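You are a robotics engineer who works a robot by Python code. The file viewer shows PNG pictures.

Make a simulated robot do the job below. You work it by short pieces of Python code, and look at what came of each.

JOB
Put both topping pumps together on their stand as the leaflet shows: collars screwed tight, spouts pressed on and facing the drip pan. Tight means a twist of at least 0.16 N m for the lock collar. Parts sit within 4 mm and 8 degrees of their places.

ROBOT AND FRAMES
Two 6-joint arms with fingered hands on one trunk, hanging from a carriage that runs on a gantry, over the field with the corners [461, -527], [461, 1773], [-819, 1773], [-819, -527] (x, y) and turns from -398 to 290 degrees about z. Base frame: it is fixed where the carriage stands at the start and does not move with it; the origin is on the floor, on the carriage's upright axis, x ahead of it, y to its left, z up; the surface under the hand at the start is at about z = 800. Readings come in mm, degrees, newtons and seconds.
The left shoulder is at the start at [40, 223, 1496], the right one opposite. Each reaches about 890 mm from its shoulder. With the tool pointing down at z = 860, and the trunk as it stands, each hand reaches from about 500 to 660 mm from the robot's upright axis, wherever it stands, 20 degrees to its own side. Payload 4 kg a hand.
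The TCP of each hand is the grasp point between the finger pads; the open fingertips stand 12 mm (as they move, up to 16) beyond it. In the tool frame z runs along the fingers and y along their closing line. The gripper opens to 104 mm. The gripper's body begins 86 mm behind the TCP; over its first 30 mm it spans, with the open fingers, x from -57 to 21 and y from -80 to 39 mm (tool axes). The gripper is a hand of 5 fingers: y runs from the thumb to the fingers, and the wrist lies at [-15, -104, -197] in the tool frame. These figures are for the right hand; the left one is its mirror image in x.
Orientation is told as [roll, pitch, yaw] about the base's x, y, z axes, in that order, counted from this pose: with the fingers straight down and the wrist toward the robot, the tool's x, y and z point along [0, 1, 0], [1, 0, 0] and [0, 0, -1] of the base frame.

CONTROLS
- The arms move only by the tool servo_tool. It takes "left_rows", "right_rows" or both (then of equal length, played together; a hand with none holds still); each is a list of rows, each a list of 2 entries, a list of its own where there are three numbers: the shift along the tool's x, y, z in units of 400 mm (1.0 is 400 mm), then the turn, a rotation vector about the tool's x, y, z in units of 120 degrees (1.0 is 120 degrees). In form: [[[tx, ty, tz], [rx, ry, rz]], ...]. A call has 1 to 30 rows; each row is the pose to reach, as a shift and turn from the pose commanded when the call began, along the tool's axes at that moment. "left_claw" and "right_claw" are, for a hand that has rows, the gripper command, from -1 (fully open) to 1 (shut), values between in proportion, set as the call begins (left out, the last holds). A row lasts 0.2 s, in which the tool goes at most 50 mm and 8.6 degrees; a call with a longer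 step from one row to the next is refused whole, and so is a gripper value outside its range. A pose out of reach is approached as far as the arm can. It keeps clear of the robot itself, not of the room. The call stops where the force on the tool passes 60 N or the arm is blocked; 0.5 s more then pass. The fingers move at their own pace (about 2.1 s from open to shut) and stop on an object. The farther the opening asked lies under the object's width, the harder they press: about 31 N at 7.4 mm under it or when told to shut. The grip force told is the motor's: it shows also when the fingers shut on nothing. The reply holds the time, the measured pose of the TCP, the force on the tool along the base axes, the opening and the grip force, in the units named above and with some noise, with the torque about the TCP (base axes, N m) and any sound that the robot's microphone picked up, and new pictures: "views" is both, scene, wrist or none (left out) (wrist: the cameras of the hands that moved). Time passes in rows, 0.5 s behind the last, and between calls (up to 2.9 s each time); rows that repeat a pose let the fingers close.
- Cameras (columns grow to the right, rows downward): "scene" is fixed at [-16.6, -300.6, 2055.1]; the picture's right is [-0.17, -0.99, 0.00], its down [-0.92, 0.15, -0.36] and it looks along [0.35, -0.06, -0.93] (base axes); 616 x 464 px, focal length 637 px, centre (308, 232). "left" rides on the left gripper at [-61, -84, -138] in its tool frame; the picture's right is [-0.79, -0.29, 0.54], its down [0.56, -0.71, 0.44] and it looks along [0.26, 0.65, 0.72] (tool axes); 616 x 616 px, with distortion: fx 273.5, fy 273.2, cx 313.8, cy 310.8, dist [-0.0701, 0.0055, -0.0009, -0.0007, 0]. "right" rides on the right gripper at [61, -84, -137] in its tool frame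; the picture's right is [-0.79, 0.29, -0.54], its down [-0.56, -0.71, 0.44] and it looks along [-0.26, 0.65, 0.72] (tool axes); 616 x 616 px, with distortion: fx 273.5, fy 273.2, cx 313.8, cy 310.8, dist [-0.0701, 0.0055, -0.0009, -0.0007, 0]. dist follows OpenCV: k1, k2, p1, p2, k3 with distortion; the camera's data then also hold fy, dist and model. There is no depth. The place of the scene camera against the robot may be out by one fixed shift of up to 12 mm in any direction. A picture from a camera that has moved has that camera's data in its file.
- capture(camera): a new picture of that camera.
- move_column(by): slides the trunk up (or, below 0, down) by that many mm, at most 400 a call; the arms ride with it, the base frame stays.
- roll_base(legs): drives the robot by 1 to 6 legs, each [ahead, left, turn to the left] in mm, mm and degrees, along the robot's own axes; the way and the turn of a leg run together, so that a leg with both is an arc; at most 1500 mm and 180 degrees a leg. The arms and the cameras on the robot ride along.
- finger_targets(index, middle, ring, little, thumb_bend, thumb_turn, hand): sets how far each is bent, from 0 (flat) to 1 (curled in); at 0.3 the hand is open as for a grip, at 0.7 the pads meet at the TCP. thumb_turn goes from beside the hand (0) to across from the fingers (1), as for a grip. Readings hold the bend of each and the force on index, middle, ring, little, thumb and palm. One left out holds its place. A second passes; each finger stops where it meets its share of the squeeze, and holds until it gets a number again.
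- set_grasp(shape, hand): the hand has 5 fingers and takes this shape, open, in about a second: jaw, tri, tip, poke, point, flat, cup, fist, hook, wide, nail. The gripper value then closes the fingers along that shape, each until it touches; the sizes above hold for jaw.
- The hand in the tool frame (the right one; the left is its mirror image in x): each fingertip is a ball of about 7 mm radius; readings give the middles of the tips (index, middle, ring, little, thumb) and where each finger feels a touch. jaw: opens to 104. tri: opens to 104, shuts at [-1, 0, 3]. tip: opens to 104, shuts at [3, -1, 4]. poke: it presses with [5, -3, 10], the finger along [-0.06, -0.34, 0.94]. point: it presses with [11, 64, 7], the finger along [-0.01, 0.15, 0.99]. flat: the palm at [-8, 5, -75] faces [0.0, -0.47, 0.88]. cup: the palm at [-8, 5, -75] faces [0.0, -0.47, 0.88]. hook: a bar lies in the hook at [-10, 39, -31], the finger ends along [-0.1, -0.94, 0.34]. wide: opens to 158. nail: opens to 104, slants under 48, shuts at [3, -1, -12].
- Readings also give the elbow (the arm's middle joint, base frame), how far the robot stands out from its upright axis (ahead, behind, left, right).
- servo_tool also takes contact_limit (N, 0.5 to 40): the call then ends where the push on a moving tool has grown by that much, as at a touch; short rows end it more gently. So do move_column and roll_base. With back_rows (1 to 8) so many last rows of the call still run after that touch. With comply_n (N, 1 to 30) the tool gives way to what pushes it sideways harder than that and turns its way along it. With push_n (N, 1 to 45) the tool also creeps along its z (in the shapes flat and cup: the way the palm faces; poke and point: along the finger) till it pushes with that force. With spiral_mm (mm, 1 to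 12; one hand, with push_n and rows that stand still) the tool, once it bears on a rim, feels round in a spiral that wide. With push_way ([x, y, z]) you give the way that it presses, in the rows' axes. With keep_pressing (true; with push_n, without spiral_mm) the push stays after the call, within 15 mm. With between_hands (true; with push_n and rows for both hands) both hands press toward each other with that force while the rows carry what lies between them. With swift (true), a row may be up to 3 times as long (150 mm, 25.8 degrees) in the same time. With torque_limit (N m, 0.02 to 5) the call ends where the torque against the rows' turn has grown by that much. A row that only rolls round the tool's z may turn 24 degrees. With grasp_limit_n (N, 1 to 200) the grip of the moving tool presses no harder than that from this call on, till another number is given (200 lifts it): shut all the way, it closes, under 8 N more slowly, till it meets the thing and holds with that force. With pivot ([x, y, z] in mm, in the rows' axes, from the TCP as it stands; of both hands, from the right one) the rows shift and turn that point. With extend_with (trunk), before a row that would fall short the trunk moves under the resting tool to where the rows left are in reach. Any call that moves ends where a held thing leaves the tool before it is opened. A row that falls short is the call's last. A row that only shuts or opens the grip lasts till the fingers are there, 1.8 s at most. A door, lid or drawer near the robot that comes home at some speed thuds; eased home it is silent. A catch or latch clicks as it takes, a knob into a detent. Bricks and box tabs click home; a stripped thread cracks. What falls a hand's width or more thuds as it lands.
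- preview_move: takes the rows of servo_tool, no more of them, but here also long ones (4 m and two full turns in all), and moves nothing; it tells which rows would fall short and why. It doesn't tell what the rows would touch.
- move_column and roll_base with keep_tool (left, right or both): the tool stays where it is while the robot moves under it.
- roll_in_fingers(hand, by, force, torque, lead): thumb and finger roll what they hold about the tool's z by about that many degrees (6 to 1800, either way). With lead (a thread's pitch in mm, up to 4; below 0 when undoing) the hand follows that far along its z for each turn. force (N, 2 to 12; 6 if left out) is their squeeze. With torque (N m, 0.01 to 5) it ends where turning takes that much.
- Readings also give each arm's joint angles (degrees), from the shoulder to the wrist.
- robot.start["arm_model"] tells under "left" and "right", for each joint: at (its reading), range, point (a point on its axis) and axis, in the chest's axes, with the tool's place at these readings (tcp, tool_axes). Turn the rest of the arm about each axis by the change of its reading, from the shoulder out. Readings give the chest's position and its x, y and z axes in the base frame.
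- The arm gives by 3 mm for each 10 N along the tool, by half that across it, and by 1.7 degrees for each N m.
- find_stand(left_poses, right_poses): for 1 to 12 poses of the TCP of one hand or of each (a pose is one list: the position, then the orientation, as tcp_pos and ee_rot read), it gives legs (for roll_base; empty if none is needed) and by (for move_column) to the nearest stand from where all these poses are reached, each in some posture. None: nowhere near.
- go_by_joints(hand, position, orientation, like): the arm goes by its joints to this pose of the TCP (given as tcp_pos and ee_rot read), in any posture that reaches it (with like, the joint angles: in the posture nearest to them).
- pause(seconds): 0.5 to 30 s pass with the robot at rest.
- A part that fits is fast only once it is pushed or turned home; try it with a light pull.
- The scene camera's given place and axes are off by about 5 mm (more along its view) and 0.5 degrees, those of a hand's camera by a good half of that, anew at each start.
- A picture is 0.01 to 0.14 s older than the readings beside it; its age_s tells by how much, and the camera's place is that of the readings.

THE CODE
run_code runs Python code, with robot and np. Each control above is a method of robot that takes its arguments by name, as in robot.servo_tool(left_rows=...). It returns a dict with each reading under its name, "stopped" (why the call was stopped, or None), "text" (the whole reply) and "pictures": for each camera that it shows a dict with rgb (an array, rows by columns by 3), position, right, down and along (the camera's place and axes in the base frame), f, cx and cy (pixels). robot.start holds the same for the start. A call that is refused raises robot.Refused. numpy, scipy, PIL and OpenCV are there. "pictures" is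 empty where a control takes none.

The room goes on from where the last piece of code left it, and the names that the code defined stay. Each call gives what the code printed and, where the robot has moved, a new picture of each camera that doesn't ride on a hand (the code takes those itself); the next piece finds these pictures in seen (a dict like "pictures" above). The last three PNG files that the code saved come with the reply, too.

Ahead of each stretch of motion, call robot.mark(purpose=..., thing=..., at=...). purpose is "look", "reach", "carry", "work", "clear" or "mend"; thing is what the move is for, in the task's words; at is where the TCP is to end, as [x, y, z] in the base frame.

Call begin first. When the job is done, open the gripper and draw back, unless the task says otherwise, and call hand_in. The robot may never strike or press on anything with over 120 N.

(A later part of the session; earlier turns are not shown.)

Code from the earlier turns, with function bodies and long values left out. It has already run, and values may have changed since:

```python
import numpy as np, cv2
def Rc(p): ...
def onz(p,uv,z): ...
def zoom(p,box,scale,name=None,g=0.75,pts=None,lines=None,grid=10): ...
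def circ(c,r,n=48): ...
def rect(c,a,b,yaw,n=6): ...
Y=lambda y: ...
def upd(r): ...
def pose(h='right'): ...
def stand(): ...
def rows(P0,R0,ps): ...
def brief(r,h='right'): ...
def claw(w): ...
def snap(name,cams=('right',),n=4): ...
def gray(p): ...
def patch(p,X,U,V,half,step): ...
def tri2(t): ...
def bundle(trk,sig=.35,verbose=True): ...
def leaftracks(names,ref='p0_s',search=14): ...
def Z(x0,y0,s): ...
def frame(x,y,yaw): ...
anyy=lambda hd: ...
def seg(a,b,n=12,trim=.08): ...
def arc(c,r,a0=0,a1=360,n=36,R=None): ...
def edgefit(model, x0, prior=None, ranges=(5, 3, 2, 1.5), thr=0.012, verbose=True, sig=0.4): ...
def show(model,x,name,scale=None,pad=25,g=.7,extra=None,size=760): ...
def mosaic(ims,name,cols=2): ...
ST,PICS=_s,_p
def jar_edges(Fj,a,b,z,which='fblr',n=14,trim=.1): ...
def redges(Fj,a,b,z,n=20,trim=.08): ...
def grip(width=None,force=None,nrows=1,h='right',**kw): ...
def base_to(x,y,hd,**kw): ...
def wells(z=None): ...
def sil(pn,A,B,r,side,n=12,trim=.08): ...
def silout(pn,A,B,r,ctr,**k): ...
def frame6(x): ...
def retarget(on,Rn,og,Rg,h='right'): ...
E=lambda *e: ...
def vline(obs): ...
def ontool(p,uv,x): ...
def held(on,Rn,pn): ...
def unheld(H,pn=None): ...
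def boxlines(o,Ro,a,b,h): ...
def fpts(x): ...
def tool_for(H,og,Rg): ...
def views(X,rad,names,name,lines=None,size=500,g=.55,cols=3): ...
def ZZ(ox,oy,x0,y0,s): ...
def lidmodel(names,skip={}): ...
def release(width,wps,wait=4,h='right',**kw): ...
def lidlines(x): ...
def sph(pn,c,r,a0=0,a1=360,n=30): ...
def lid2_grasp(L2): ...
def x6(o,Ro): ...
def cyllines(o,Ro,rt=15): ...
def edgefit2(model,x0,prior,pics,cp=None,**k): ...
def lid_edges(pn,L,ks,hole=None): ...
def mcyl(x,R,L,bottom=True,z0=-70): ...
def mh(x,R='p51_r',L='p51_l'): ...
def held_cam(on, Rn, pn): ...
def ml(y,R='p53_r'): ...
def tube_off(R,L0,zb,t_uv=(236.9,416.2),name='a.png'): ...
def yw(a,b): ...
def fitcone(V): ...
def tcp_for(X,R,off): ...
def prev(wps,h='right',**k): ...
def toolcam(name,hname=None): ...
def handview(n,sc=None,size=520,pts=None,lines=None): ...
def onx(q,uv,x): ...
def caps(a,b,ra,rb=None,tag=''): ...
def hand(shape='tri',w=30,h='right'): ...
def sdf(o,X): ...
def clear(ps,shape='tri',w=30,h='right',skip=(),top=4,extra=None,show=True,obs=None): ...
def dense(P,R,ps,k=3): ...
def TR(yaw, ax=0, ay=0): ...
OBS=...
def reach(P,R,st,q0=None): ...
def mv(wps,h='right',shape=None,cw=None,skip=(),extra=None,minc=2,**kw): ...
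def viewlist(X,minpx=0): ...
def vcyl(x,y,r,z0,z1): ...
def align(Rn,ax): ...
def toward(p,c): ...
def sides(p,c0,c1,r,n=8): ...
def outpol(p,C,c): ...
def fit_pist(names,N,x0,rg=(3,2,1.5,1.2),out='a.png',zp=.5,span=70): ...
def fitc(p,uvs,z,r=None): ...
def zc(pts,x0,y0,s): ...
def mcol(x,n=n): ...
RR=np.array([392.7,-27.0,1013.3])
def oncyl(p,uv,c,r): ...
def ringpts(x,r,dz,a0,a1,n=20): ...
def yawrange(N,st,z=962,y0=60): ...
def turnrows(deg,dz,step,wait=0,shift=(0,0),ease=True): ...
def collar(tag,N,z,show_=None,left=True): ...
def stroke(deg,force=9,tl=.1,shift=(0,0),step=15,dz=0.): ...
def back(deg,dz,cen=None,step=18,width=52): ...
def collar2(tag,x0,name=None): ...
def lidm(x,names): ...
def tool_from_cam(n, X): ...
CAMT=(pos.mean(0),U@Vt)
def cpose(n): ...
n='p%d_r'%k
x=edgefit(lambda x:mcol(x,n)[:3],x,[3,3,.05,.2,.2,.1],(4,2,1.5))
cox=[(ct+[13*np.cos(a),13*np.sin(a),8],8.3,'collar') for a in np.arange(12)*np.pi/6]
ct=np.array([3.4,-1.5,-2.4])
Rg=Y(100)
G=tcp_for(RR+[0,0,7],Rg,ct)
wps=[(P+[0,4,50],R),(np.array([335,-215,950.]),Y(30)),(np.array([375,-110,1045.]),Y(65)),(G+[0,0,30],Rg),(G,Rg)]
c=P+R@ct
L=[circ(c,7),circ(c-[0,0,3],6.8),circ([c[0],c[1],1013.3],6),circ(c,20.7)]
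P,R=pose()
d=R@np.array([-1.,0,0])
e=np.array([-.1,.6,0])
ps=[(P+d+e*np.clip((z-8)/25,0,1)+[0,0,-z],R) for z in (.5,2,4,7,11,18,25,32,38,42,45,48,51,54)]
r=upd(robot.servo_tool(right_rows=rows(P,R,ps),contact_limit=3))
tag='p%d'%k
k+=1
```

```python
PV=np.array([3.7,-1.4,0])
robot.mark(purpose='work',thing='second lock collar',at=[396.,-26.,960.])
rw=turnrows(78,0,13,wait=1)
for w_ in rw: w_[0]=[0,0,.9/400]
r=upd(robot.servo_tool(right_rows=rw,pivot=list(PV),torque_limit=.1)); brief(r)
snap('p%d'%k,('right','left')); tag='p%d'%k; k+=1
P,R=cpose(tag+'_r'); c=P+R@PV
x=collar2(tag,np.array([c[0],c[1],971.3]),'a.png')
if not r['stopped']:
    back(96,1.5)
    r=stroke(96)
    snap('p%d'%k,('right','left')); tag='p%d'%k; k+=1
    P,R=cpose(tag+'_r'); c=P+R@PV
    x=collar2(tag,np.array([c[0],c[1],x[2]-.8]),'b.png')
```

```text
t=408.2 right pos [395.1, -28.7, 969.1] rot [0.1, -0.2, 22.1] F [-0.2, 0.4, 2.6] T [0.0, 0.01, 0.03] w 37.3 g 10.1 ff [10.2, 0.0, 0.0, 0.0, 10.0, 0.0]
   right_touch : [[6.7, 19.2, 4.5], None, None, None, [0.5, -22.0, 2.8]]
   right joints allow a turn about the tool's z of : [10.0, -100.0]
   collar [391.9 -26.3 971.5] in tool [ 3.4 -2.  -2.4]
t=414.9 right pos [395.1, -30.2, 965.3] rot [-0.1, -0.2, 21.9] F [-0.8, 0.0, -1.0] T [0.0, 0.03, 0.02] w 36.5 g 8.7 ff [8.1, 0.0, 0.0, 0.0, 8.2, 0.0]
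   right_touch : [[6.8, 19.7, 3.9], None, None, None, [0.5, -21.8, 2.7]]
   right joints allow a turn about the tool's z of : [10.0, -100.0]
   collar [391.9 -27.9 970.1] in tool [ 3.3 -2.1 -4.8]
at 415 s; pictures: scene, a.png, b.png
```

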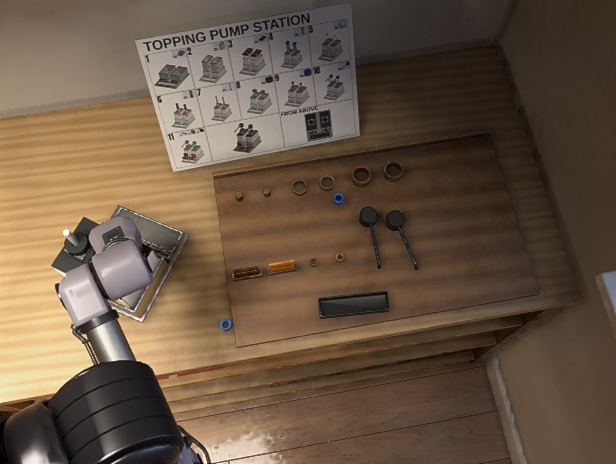

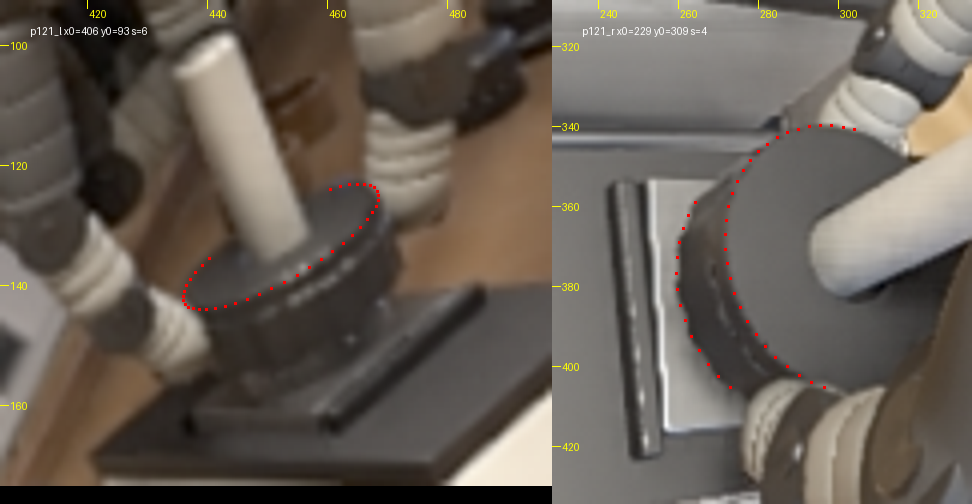

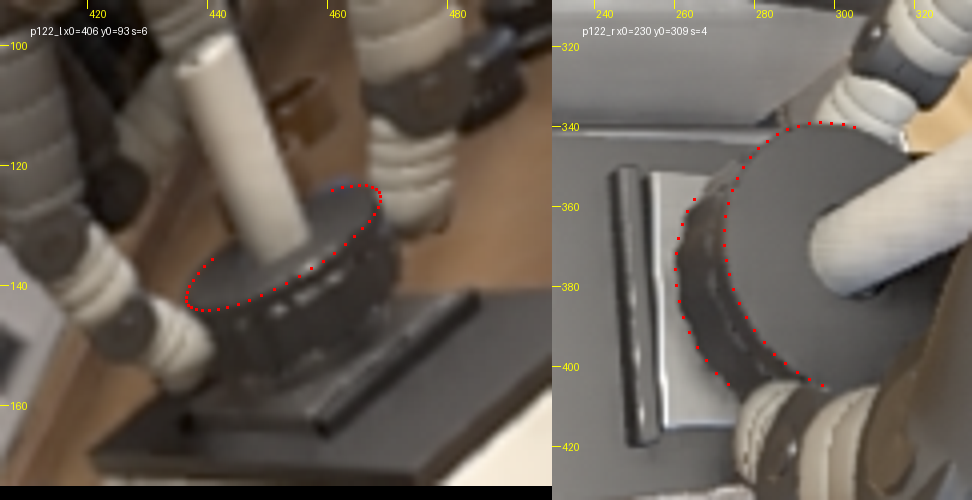

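```python
for i in range(9):
    back(96,0.8,cen=[0,.7] if i==0 else None)
    r=stroke(96,step=15 if i<6 else 11)
    snap('p%d'%k,('right','left')); tag='p%d'%k; k+=1
    P,R=cpose(tag+'_r'); c=P+R@PV
    x=collar2(tag,np.array([c[0],c[1],x[2]-.8]),'a.png')
    if r['stopped'] or np.linalg.norm(r['right_contact_force'])>6 or r['right_finger forces'][1]>1: break
print(i)
```

```text
t=421.9 right pos [395.3, -30.0, 965.7] rot [0.1, 0.0, 21.8] F [0.6, -0.8, -0.2] T [0.05, -0.03, 0.04] w 35.4 g 8.9 ff [8.9, 0.1, 0.1, 0.0, 8.3, 0.1]
   right_touch : [[8.3, 18.7, 3.9], None, None, None, [0.1, -22.9, 3.5]]
   right joints allow a turn about the tool's z of : [10.0, -100.0]
   collar [392.5 -27.  969.6] in tool [ 3.8 -1.5 -3.9]
t=428.8 right pos [395.9, -29.2, 964.0] rot [0.0, -0.5, 21.9] F [0.7, -1.5, 0.1] T [0.01, 0.01, 0.06] w 35.6 g 9.0 ff [8.4, 0.0, 0.1, 0.0, 8.4, 0.0]
   right_touch : [[7.9, 18.3, 3.5], None, None, None, [-1.3, -23.4, 3.2]]
   right joints allow a turn about the tool's z of : [10.0, -100.0]
   collar [391.5 -25.5 969.5] in tool [ 5.1 -2.6 -5.5]
t=435.2 right pos [395.8, -28.3, 963.8] rot [0.2, 0.0, 22.0] F [0.2, -0.1, -0.1] T [-0.01, -0.04, 0.0] w 35.8 g 8.9 ff [7.8, 0.1, 0.0, 0.0, 7.7, 0.1]
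   right_touch : [[7.8, 19.4, 3.5], None, None, None, [-0.9, -23.3, 2.9]]
   right joints allow a turn about the tool's z of : [10.0, -100.0]
   collar [391.9 -27.3 968. ] in tool [ 2.4 -3.2 -4.2]
t=441.9 right pos [395.3, -29.9, 964.0] rot [0.2, 0.0, 21.9] F [1.5, -1.3, 1.0] T [-0.01, -0.01, 0.02] w 36.0 g 9.3 ff [8.6, 0.0, 0.0, 0.1, 8.8, 0.0]
   right_touch : [[7.4, 19.1, 4.2], None, None, None, [2.3, -23.1, 3.0]]
   right joints allow a turn about the tool's z of : [10.0, -100.0]
   collar [391.8 -25.4 967.2] in tool [ 5.5 -1.6 -3.2]
t=448.7 right pos [395.4, -28.5, 962.1] rot [-0.3, -0.3, 21.8] F [0.2, 0.3, -0.2] T [0.01, -0.02, 0.07] w 35.9 g 8.9 ff [8.5, 0.0, 0.0, 0.1, 8.3, 0.0]
   right_touch : [[5.8, 20.2, 3.9], None, None, None, [1.2, -22.1, 2.7]]
   right joints allow a turn about the tool's z of : [10.0, -100.0]
   collar [393.9 -26.  966.8] in tool [ 2.8 -0.4 -4.8]
t=455.4 right pos [395.5, -28.8, 962.3] rot [0.0, 0.1, 21.7] F [1.2, 0.6, 0.3] T [-0.01, -0.01, 0.02] w 35.2 g 9.1 ff [8.6, 0.1, 0.0, 0.0, 8.7, 0.0]
   right_touch : [[7.5, 19.0, 3.4], None, None, None, [1.2, -21.3, 2.8]]
   right joints allow a turn about the tool's z of : [10.0, -100.0]
   collar [392.6 -26.1 965.9] in tool [ 3.6 -1.7 -3.6]
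t=462.5 right pos [396.3, -29.3, 962.1] rot [0.2, -0.2, 22.0] F [-1.3, 0.1, 0.6] T [0.04, 0.02, 0.0] w 33.3 g 8.6 ff [8.6, 0.0, 0.0, 0.1, 8.9, 0.0]
   right_touch : [[7.4, 18.4, 3.8], None, None, None, [-0.1, -22.9, 2.4]]
   right joints allow a turn about the tool's z of : [10.0, -100.0]
   collar [392.9 -28.2 964.9] in tool [ 2.2 -2.7 -2.8]
t=469.5 right pos [395.9, -28.2, 959.9] rot [0.3, -0.4, 44.0] F [1.2, -1.3, -0.4] T [-0.04, 0.0, 0.06] w 34.0 g 9.0 ff [9.1, 0.1, 0.0, 0.0, 9.7, 0.0]
   STOPPED: stopped in row 12 (right hand): the torque grew by the amount asked; the commanded pose is now the measured one
   right_touch : [[7.2, 18.0, 4.4], None, None, None, [-0.7, -23.2, 3.0]]
   right joints allow a turn about the tool's z of : [30.0, -80.0]
   stopped in row 12 (right hand) : the torque grew by the amount asked; the commanded pose is now the measured one
   collar [392.1 -27.6 963.2] in tool [ 3.1 -2.3 -3.3]
7
at 469 s; pictures: scene, a.png
```

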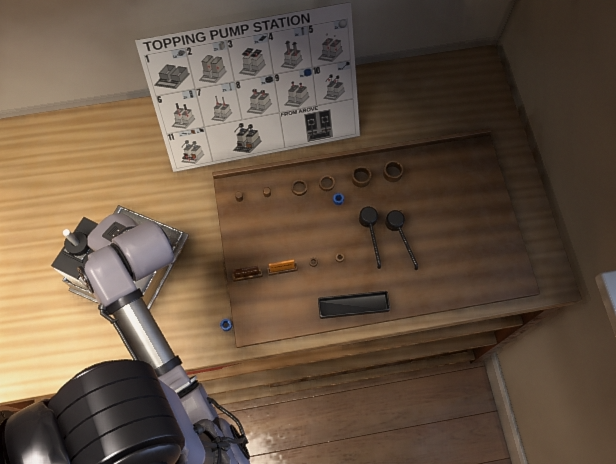

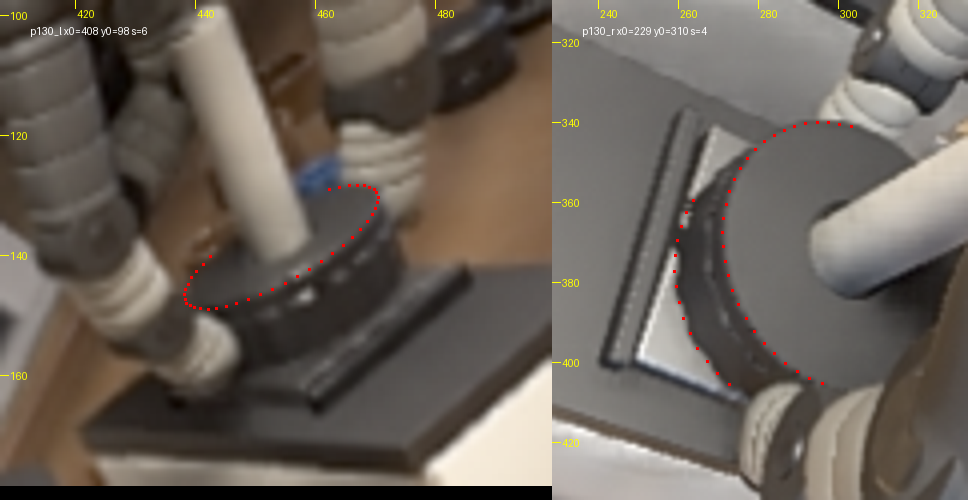

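```python
rw=[[[0,0,0],[0,0,0]]]*2+[[[0,0,0],[0,0,2.6*i/120]] for i in range(1,11)]
r=upd(robot.servo_tool(right_rows=rw,pivot=list(PV),right_claw=1.0,grasp_limit_n=20,torque_limit=.21)); brief(r)
snap('p%d'%k,('right','left')); tag='p%d'%k; k+=1
mosaic([zoom(PICS[tag+'_r'],(230,305,380,445),5),zoom(PICS[tag+'_l'],(400,80,520,190),6.4)],'a.png')
```

```text
t=471.9 right pos [397.1, -29.1, 958.9] rot [0.3, 0.0, 31.9] F [0.4, -0.9, -0.8] T [-0.01, -0.02, 0.29] w 30.5 g 19.8 ff [20.8, 0.1, 0.0, 0.0, 20.7, 0.1]
   STOPPED: stopped in row 8 (right hand): the torque grew by the amount asked; the commanded pose is now the measured one
   right_touch : [[7.0, 18.2, 3.4], None, None, None, [-2.6, -22.4, 3.4]]
   right joints allow a turn about the tool's z of : [20.0, -90.0]
   stopped in row 8 (right hand) : the torque grew by the amount asked; the commanded pose is now the measured one
at 472 s; pictures: scene, a.png
```

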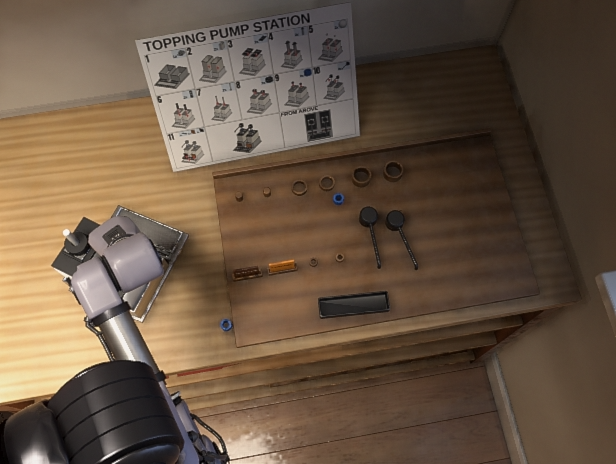

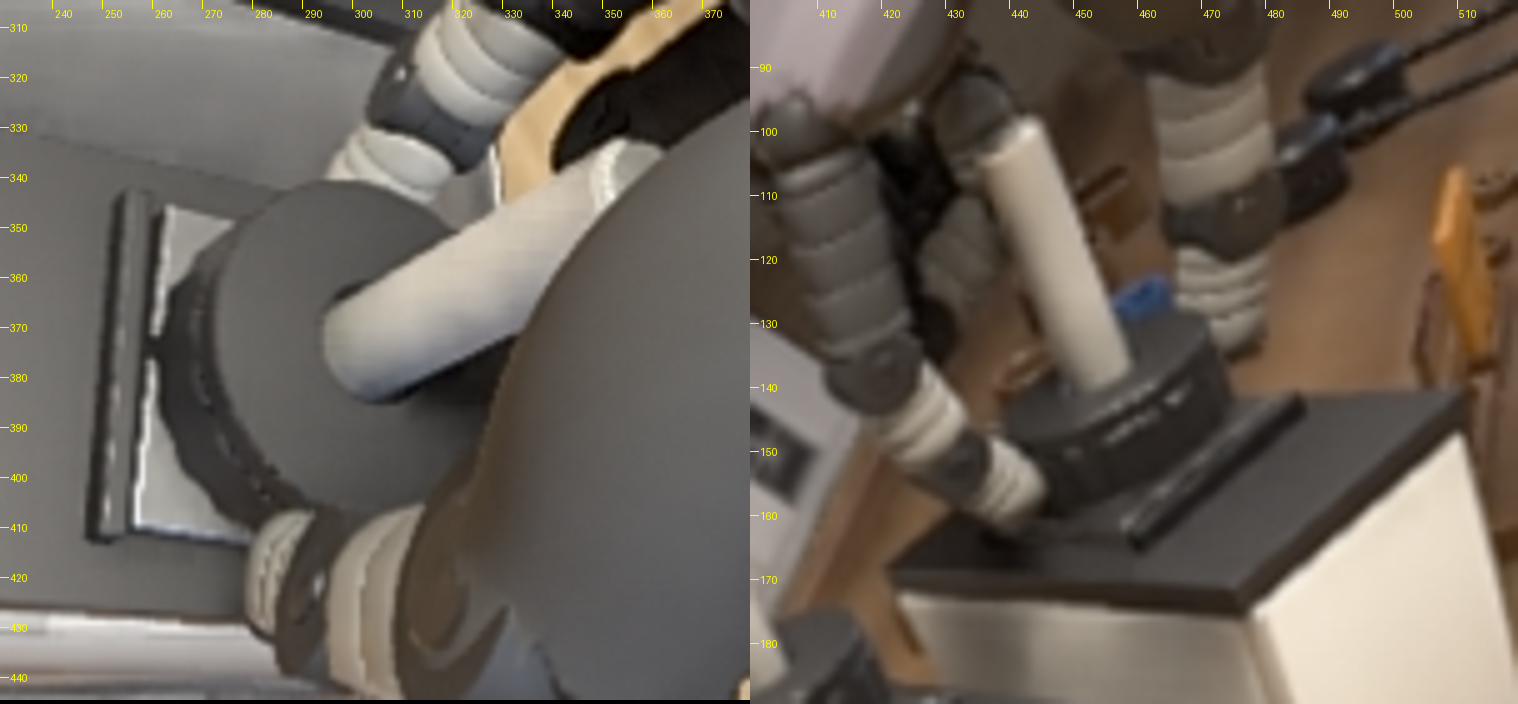

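```python
P,R=pose()
robot.mark(purpose='clear',thing='second lock collar',at=[float(P[0]),float(P[1]),1040.])
sh=R@np.array([-1.5,0,0])
r=release(54,[(P+sh+[0,0,25],R),(P+sh+[0,0,82],R)],wait=3,v=30)
snap('p%d'%k,('right','left','scene'),n=6); tag='p%d'%k; k+=1
OBS['neckR']=('cyl',392.4,-26.5,21.3,940,964.5)
x=edgefit(lambda x:lidm(x,[tag+'_r',tag+'_l']),[392.7,-26,939,-35],[4,4,.5,5],(5,3,2,1.5))
show(lambda x:lidm(x,[tag+'_r',tag+'_l']),x,'a.png',extra=[rect([x[0],x[1],944.7],40.3,40.3,x[3],10)])
views([508.9,-457.9,818],22,['p94_r','p93_r','p66_r'],'b.png',lines=vcyl(508.9,-457.9,11,812.6,823.5)+[circ([508.9,-457.9,823.5],6.6)])
views([282.2,-187.6,808],25,['p79_r','p116_r',tag+'_l',tag+'_s'],'c.png',lines=vcyl(282.2,-187.6,11,801.5,812.5)+[circ([282.2,-187.6,812.5],6.6)],cols=2)
```

```text
chk right rows 8 err 0.0 margin (15, 7) qend [ -7.1  -1.8 129.1   6.2 -85.8 -11.3] elbow ymin -140.0 xmax 30.0 zmin 1108.0
t=475.0 right pos [397.7, -29.4, 1041.5] rot [0.4, -0.2, 31.3] F [0.2, 0.7, 0.8] T [0.0, 0.06, 0.01] w 55.0 g 0.1 ff [0.0, 0.0, 0.0, 0.1, 0.0, 0.0]
   right joints allow a turn about the tool's z of : [10.0, -80.0]
fit [391.47 -27.17 939.09 -36.61] sd [0.09 0.12 0.09 0.15] n 113 med 0.12 inl 0.84
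at 475 s; pictures: scene, a.png, b.png, c.png
```

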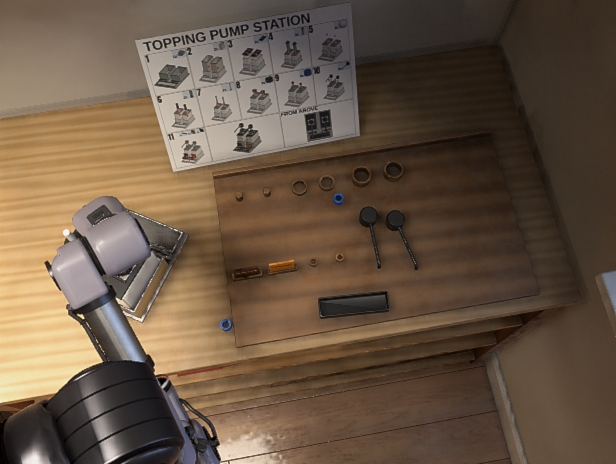

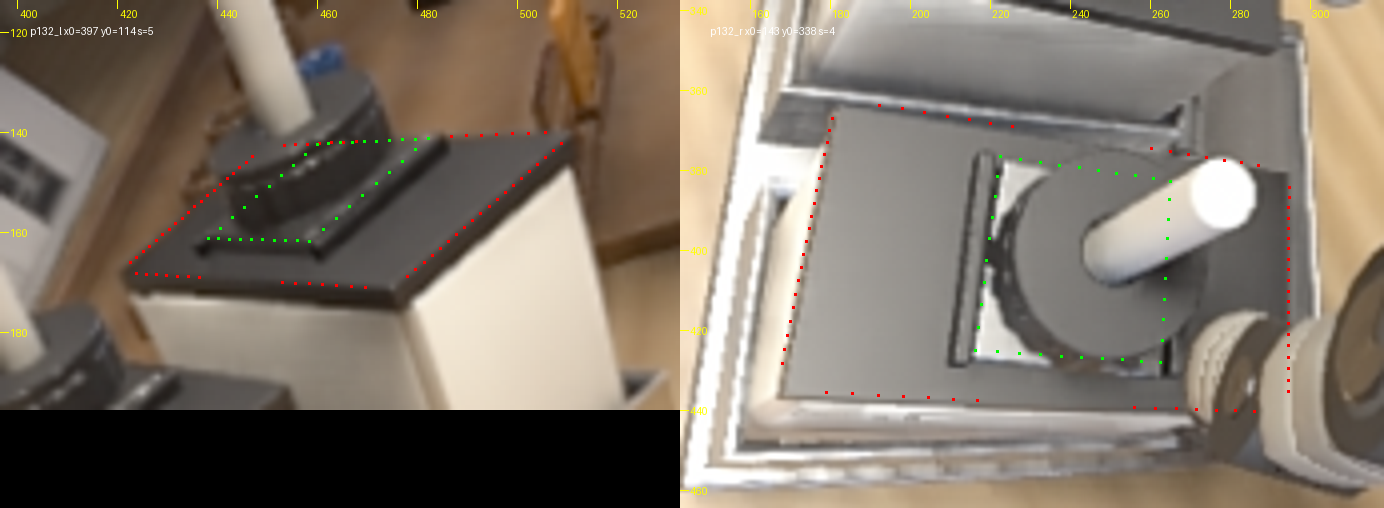

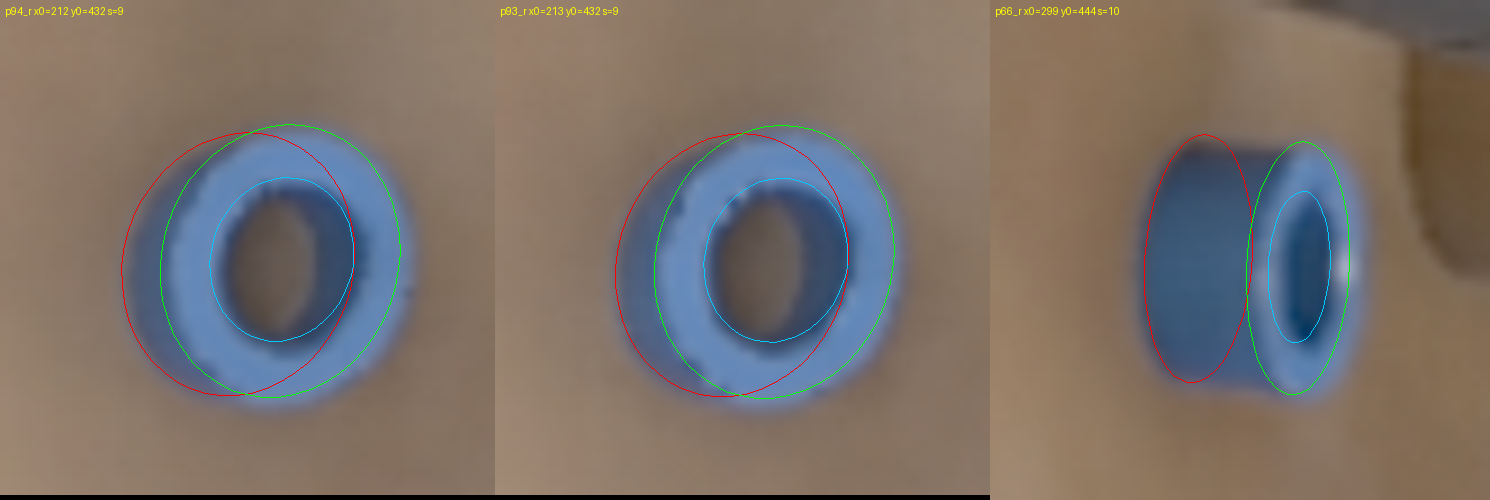

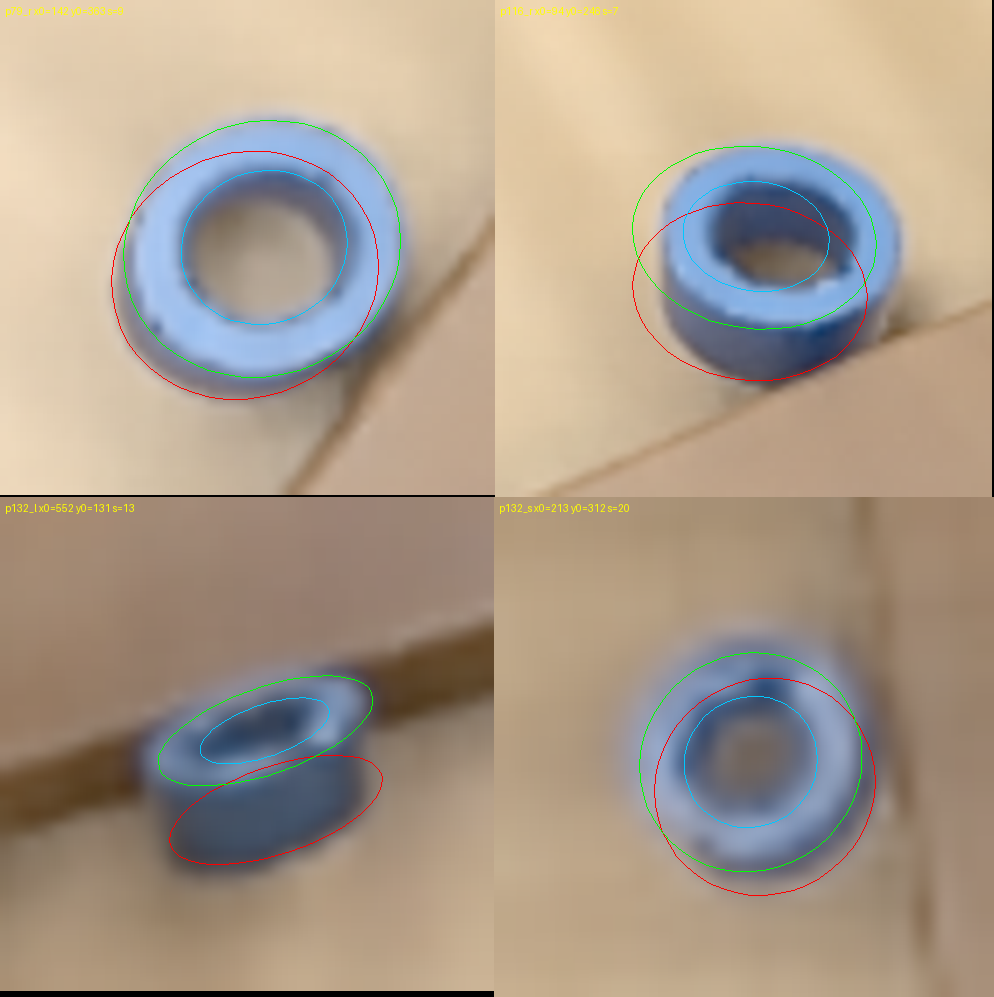

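```python
s=PICS[tag+'_s']
print(onz(s,[362,174.5],836),onz(s,[393.5,169.5],836))
OBS['big1']=('cyl',550.5,-511,20.5,812,838); OBS['big2']=('cyl',550,-576,20.5,812,838)
OBS['cup1']=('cyl',550.9,-381.4,16,812,822);OBS['cup2']=('cyl',550.6,-441.4,16,812,822)
OBS['ring2']=('cyl',509.3,-458.3,11,812,824.5); OBS['ring1']=('cyl',283,-187.8,11,801,813.4)
OBS['board']=('box',421,-512,378,622,0,800,812.5)
for nm,c in (('ring2',[509.3,-458.3,821.3]),('ring1',[283,-187.8,810.3])):
    for yaw in (-50,-40,-30,-20,-10,0,10,20,30):
        Rs=Y(yaw); Gs=tcp_for(c,Rs,[3,0,3.7]); o=clear((Gs,Rs),'tip',33,skip=('table',nm)+(('board',) if nm=='ring2' else ()),show=False)
        print(nm,yaw,o[:2],reach(Gs,Rs,stand()))
```

```text
[ 547.3 -516.8  836. ] [ 547.1 -585.2  836. ]
ring2 -50 [(1.8, 'big1', 'index', 0), (15.9, 'cup2', 'indextip', 0)] (array([  6.,  33.,  44.,  -3., -37.,  72.]), 0.0, 24)
ring2 -40 [(5.2, 'big1', 'index', 0), (11.6, 'cup2', 'indextip', 0)] (array([  4.,  34.,  46.,   3., -32.,  60.]), 0.0, 26)
ring2 -30 [(7.3, 'cup2', 'indextip', 0), (10.2, 'big1', 'index', 0)] (array([  3.,  36.,  47.,  13., -27.,  45.]), 0.0, 27)
ring2 -20 [(2.9, 'cup2', 'indextip', 0), (16.1, 'big1', 'ring', 0)] (array([  3.,  37.,  47.,  28., -24.,  24.]), 0.0, 27)
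ring2 -10 [(-1.0, 'cup2', 'indextip', 0), (14.2, 'big1', 'ring', 0)] (array([  4.,  40.,  47.,  47., -24.,  -1.]), 0.0, 27)
ring2 0 [(-3.5, 'cup2', 'indextip', 0), (13.4, 'big1', 'ring', 0)] (array([  7.,  42.,  42.,  68., -27., -29.]), 0.0, 22)
ring2 10 [(-4.7, 'cup2', 'indextip', 0), (13.8, 'big1', 'ring', 0)] (array([ 19.,  43.,  23.,  87., -36., -64.]), 0.0, 3)
ring2 20 [(-4.2, 'cup2', 'indextip', 0), (15.3, 'big1', 'ring', 0)] (array([  8.,  45.,  40.,  89., -40., -62.]), 13.8, 20)
ring2 30 [(-2.6, 'cup2', 'indextip', 0), (18.1, 'big1', 'ring', 0)] (array([ 21.,  45.,  22.,  91., -46., -84.]), 22.4, 2)
ring1 -50 [(-9.5, 'board', 'indextip', 0), (46.4, 'labB', 'index', 0)] (array([-27.,  -2.,  92., -43., -58.,  90.]), 0.0, 21)
ring1 -40 [(-7.4, 'board', 'indextip', 0), (41.9, 'labB', 'index', 0)] (array([-30.,   0.,  93., -42., -51.,  83.]), 0.0, 23)
ring1 -30 [(-3.8, 'board', 'indextip', 0), (38.9, 'labB', 'index', 0)] (array([-32.,   2.,  94., -39., -45.,  75.]), 0.0, 25)
ring1 -20 [(0.6, 'board', 'indextip', 0), (38.2, 'labB', 'index', 0)] (array([-33.,   4.,  95., -34., -39.,  66.]), 0.0, 27)
ring1 -10 [(5.4, 'board', 'indextip', 0), (40.0, 'labB', 'index', 0)] (array([-34.,   7.,  96., -27., -33.,  54.]), 0.0, 30)
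ring1 0 [(2.6, 'board', 'thumbtip', 0), (44.1, 'labB', 'index', 0)] (array([-35.,   9.,  97., -17., -30.,  40.]), 0.0, 31)
ring1 10 [(-1.6, 'board', 'thumbtip', 0), (49.8, 'labB', 'index', 0)] (array([-36.,  12.,  99.,  -4., -28.,  23.]), 0.0, 30)
ring1 20 [(-5.3, 'board', 'thumbtip', 0), (47.2, 'labB', 'ring', 0)] (array([-36.,  16., 101.,  10., -28.,   6.]), 0.0, 30)
ring1 30 [(-8.8, 'board', 'thumbtip', 0), (43.2, 'labB', 'little', 0)] (array([-36.,  19., 102.,  25., -29., -11.]), 0.0, 30)
at 475 s; pictures: none, as the robot has not moved
```

```python
OBS['big1']=('cyl',548,-516,20.5,812,838); OBS['big2']=('cyl',548,-585,20.5,812,838)
Rs=Y(-30); Gs=tcp_for([509.3,-458.3,821.3],Rs,[3,-.5,3.7]); print(Gs)
robot.mark(purpose='reach',thing='first blue ring',at=list(Gs))
r=mv([(np.array([440,-170,1020.]),Y(10)),(Gs+[-5,35,90],Rs),(Gs+[0,0,38],Rs)],width=34,cw=45)
snap('p%d'%k,('right','left')); n='p%d_r'%k; k+=1
def mring(x,n,part=False):
    p=PICS[n]; c=np.array(x[:3]); a=toward(p,c)
    M=[(n,arc(c,x[3],a+90,a+270,24),0),(n,arc(c,x[4],a-170,a+170,30),0),(n,arc(c-[0,0,x[5]],x[3],a-75,a+75,20),0)]
    return M
x=edgefit(lambda x:mring(x,n),[509.3,-458.3,824.5,11,6.7,12],[4,4,.05,.4,.4,.6],(4,3,2,1.5)); RG=x
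show(lambda x:mring(x,n),x,'a.png',pad=50)
```

```text
[ 508.2 -461.1  825. ]
chk right rows 14 err 0.0 margin (15, 0) qend [ -4.1  39.9  60.   14.6 -34.2  50.1] elbow ymin -388.0 xmax 130.0 zmin 1108.0
clear [(24.7, 'rodR', 'indextip', 1), (27.4, 'big1', 'indextip', 41), (32.4, 'cup2', 'indextip', 41), (32.5, 'ring2', 'thumbtip', 41)]
t=478.2 right pos [509.2, -462.1, 861.6] rot [-0.1, 0.4, -29.5] F [-0.4, -0.6, -0.5] T [-0.04, 0.0, -0.01] w 33.7 g 0.2 ff [0.0, 0.0, 0.1, 0.0, 0.0, 0.0]
   right joints allow a turn about the tool's z of : [70.0, -20.0]
fit [ 509.28 -458.77  824.5    11.1     6.72   12.09] sd [0.06 0.08 0.05 0.07 0.07 0.34] n 74 med 0.14 inl 0.97
at 478 s; pictures: scene, a.png
```

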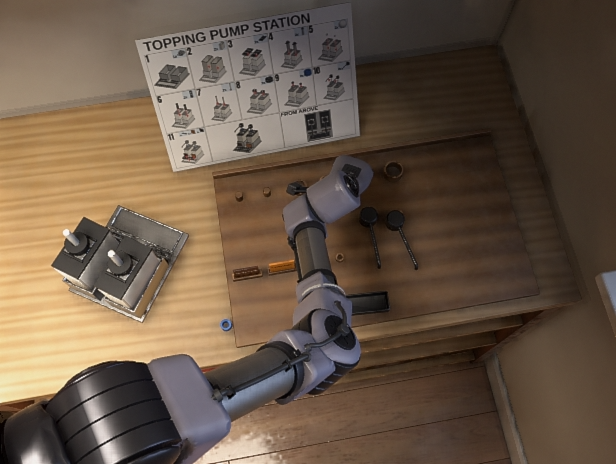

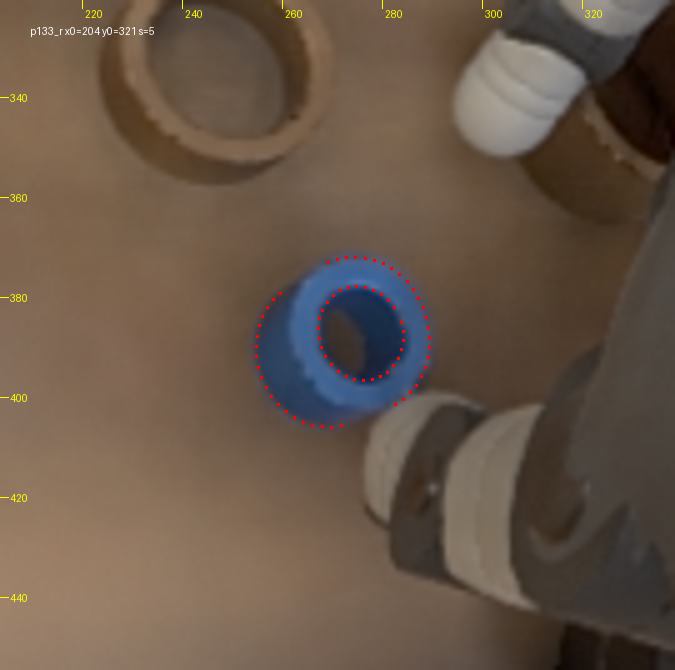

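```python
Gs=tcp_for([x[0],x[1],821.5],Rs,[3.2,-.8,3.7])
r=mv([(Gs+[0,0,18],Rs),(Gs,Rs)],v=18,rad=8,minc=0); print(r['right_fingertips'])
snap('p%d'%k,('right',)); n='p%d_r'%k; k+=1
x=edgefit(lambda x:mring(x,n),RG,[4,4,.05,.1,.1,.1],(4,3,2,1.5)); print(tool_from_cam(n,x[:3]),cpose(n)[0])
show(lambda x:mring(x,n),x,'a.png',pad=50)
```

```text
chk right rows 4 err 0.0 margin (27, 3) qend [  3.1  35.6  46.5  13.3 -26.8  44.5] elbow ymin -334.0 xmax 156.0 zmin 1175.0
clear [(1.5, 'board', 'indextip', 11), (4.9, 'ring2', 'thumbtip', 10), (7.8, 'cup2', 'indextip', 11), (12.5, 'table', 'indextip', 11)]
t=479.4 right pos [509.2, -460.5, 826.6] rot [0.0, -0.1, -30.0] F [-0.4, 0.4, 0.4] T [0.0, -0.01, 0.01] w 33.7 g 0.1 ff [0.0, 0.0, 0.1, 0.0, 0.0, 0.0]
   right joints allow a turn about the tool's z of : [60.0, -10.0]
[[8.3, 23.1, 4.3], [-9.9, -3.9, -46.7], [-25.7, -7.9, -55.1], [-42.0, -9.2, -61.9], [0.2, -25.2, 2.8]]
fit [ 507.68 -460.15  824.5    11.19    6.75   12.12] sd [0.05 0.07 0.05 0.04 0.05 0.09] n 74 med 0.13 inl 0.91
[ 0.5 -1.5  1.7] [ 508.7 -461.4  826.2]
at 479 s; pictures: scene, a.png
```

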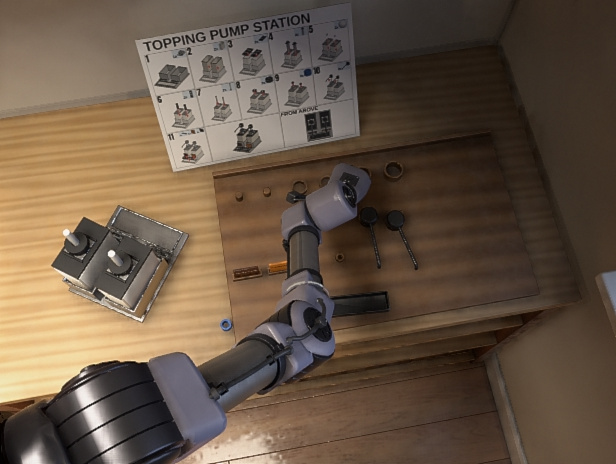

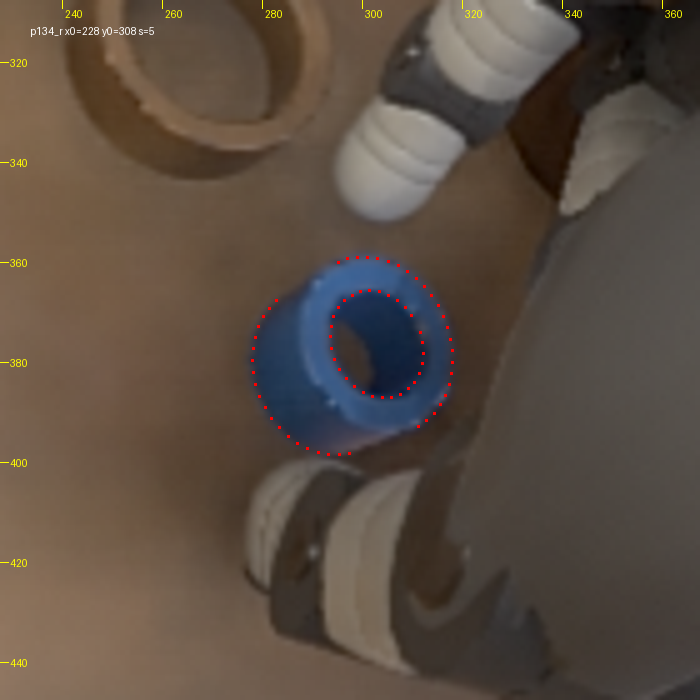

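```python
r=upd(robot.servo_tool(right_rows=[[[-2.4/400,-.3/400,1.6/400],[0,0,0]]]*6,right_claw=1.0,grasp_limit_n=7)); brief(r); print(r['right_fingertips'])
snap('p%d'%k,('right',)); n='p%d_r'%k; k+=1
def mring2(x,n):
    p=PICS[n]; c=np.array(x[:3]); a=toward(p,c)
    return [(n,arc(c,x[3],a+110,a+270,24),0),(n,arc(c,x[4],a-170,a+170,30),0),(n,arc(c-[0,0,x[5]],x[3],a-75,a+10,12),0)]
x=edgefit(lambda x:mring2(x,n),x,[4,4,.05,.1,.1,.1],(4,3,2,1.5)); rt=tool_from_cam(n,x[:3]); print(rt,cpose(n)[0])
show(lambda x:mring2(x,n),x,'a.png',pad=50)
```

```text
t=481.1 right pos [506.5, -461.8, 824.8] rot [0.0, -0.1, -30.0] F [0.0, -0.3, 0.2] T [-0.01, 0.0, -0.01] w 17.7 g 7.4 ff [5.5, 0.1, 0.0, 0.0, 5.5, 0.0]
   left_mean force : [0.08, 0.05, 0.03]
   right_mean force : [-0.17, -0.03, 0.01]
   right_touch : [[4.9, 8.6, 3.7], None, None, None, [1.7, -10.9, 2.9]]
   right joints allow a turn about the tool's z of : [60.0, -10.0]
[[6.6, 13.8, 3.7], [-9.7, -4.1, -53.0], [-26.1, -6.8, -60.0], [-42.2, -8.7, -67.2], [-1.4, -16.9, 3.2]]
fit [ 506.91 -460.52  824.51   11.3     6.83   12.15] sd [0.06 0.06 0.05 0.05 0.05 0.09] n 66 med 0.13 inl 0.91
[ 2.1 -0.7  0.1] [ 506.5 -462.7  824.6]
at 481 s; pictures: scene, a.png
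```

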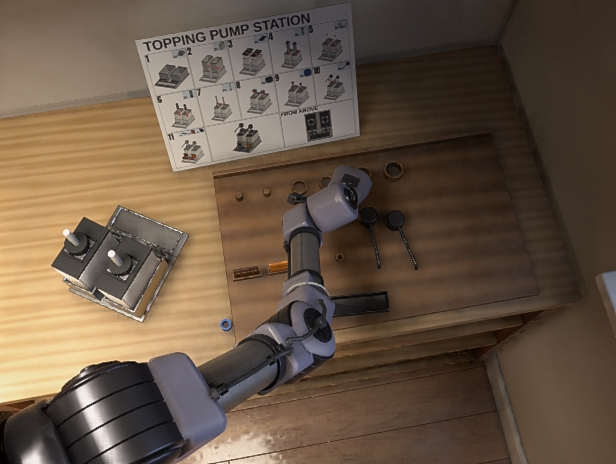

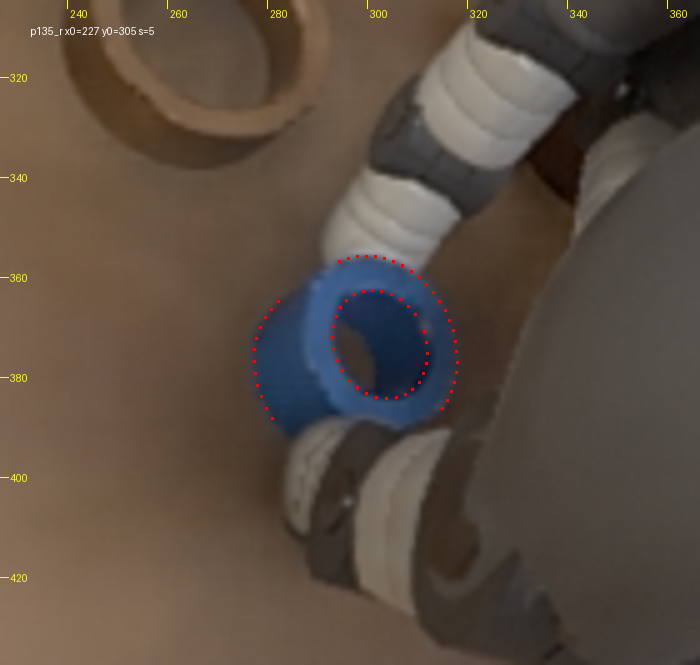

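```python
P,R=pose(); rt=np.array([2.3,-.9,0.]); del OBS['ring2']
RL=np.array([445.7,47.1,1013.7])
Rg=Y(52); G=tcp_for(RL+[0,0,15.5],Rg,rt); print(G)
rgx=[(rt+[0,0,6],11.5,'ring')]
wps=[(P+[0,4,50],R),(np.array([500,-280,960.]),Y(5)),(np.array([485,-60,1055.]),Y(40)),(G+[0,0,22],Rg),(G,Rg)]
robot.mark(purpose='carry',thing='first blue ring',at=list(G+[0,0,-52]))
r=mv(wps,extra=rgx,skip=('board','table','rodL'),minc=0,rad=30); print(r['right_fingertips'])
snap('p%d'%k,('right','left')); tag='p%d'%k; k+=1
P,R=cpose(tag+'_r'); c=P+R@rt; print(c-RL)
L=[circ(c,11.2),circ(c-[0,0,12],11.2),circ(RL,6),circ(RL-[0,0,30],6)]
mosaic([zoom(PICS[tag+'_r'],(240,340,330,430),8,lines=L),zoom(PICS[tag+'_l'],(355,120,415,180),12,lines=L)],'a.png')
```

```text
[ 448.1   46.4 1029.2]
chk right rows 18 err 0.0 margin (17, 17) qend [  6.8  -6.3 113.4  13.1 -88.5 -29.9] elbow ymin -374.0 xmax 140.0 zmin 1115.0
clear [(11.7, 'cup2', 'indextip', 0), (20.0, 'big1', 'index', 0), (31.6, 'head1', 'little', 0), (47.2, 'neckL', 'ring', 53)]
t=485.2 right pos [449.4, 43.7, 1027.4] rot [-0.3, -0.1, 51.7] F [0.1, 1.2, 0.3] T [0.03, 0.01, -0.01] w 16.7 g 7.5 ff [6.2, 0.1, 0.1, 0.0, 6.2, 0.0]
   right_touch : [[5.9, 10.8, 4.2], None, None, None, [0.3, -11.1, 2.3]]
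   right joints allow a turn about the tool's z of : [10.0, -60.0]
[[6.6, 13.8, 3.7], [-9.6, -3.4, -57.9], [-26.8, -4.6, -64.9], [-43.2, -8.4, -70.7], [0.4, -15.6, 3.2]]
[ 0.6 -4.4 12.5]
at 485 s; pictures: scene, a.png
```

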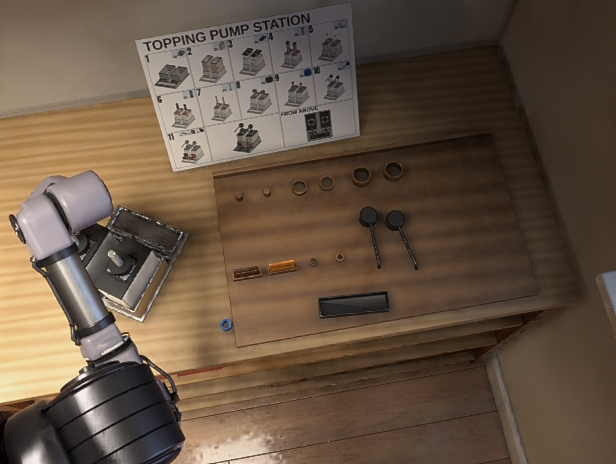

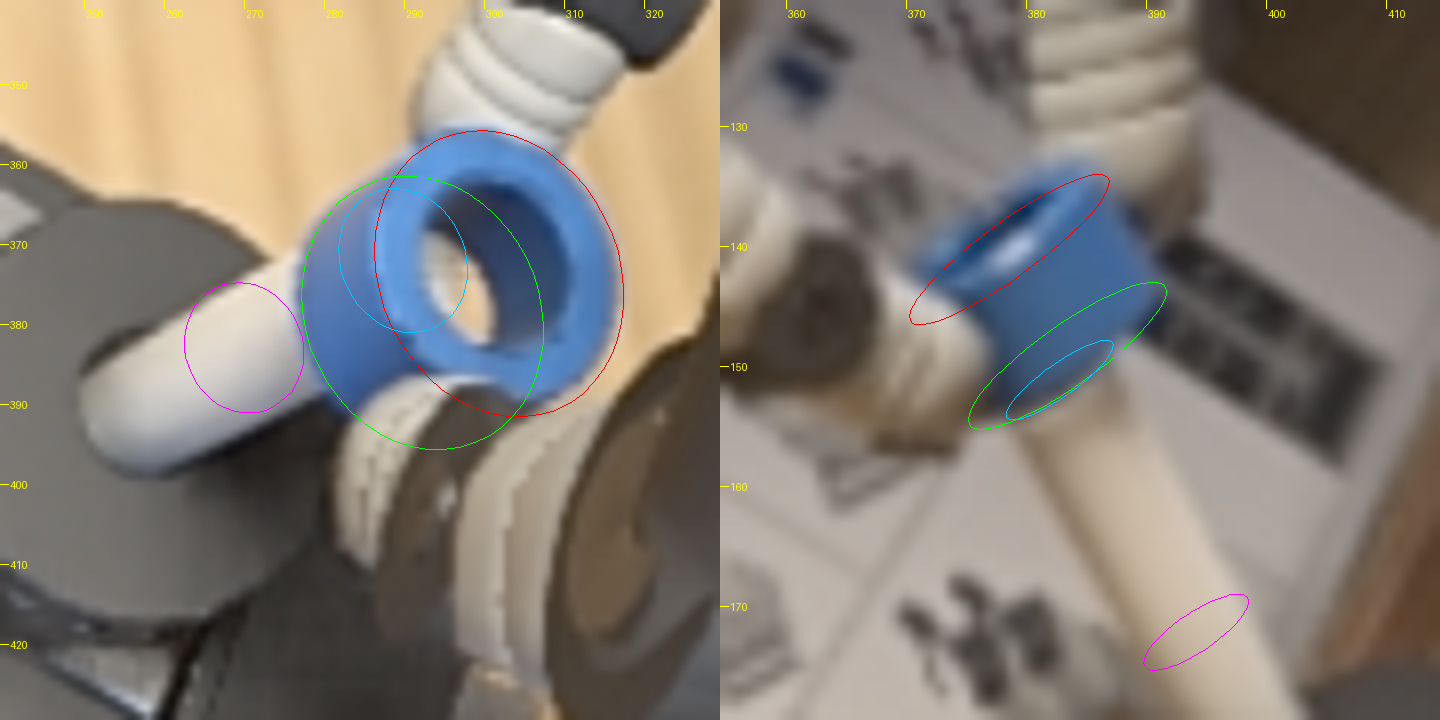

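```python
def ring_off(tag,c0,rod0,out='a.png'):
    nr,nl=tag+'_r',tag+'_l'
    def mrod(x):
        t=np.array([x[0],x[1],rod0[2]]); b=np.array([x[0]+x[2],x[1]+x[3],rod0[2]-45])
        f=lambda s:t+(b-t)*s
        return [(nr,s,0) for s in sides(PICS[nr],f(.45),f(1),6.05,10)]+[(nl,s,0) for s in sides(PICS[nl],f(.15),f(.95),6.05,12)]
    xr=edgefit(mrod,[rod0[0],rod0[1],0,0],[3,3,1,1],(3,2,1.5))
    def mrg(x):
        c=np.array(x[:3]); pl=PICS[nl]; al=toward(pl,c)
        return mring2(np.r_[c,11.2,6.8,12.1],nr)+[(nl,arc(c,11.2,al+30,al+230,16),0),(nl,arc(c-[0,0,12.1],11.2,al+10,al+85,8),0),(nl,sides(pl,c,c-[0,0,12],11.2,6)[0],0)]
    xg=edgefit(mrg,c0,[3,3,2],(3,2,1.5))
    show(lambda x:mrod(xr)+mrg(xg),0,out,pad=15,size=700)
    print('ring-rod',xg[:2]-xr[:2],'gap',xg[2]-12.1-rod0[2]); return xg,xr
xg,xr=ring_off(tag,c+[0,1,1.5],RL)
```

```text
fit [446.55  46.77  -0.07  -0.33] sd [0.31 0.3  0.52 0.42] n 38 med 0.13 inl 0.97
fit [ 445.18   42.83 1027.2 ] sd [0.12 0.07 0.16] n 86 med 0.29 inl 0.88
ring-rod [-1.4 -3.9] gap 1.4004524870337036
at 485 s; pictures: a.png
```

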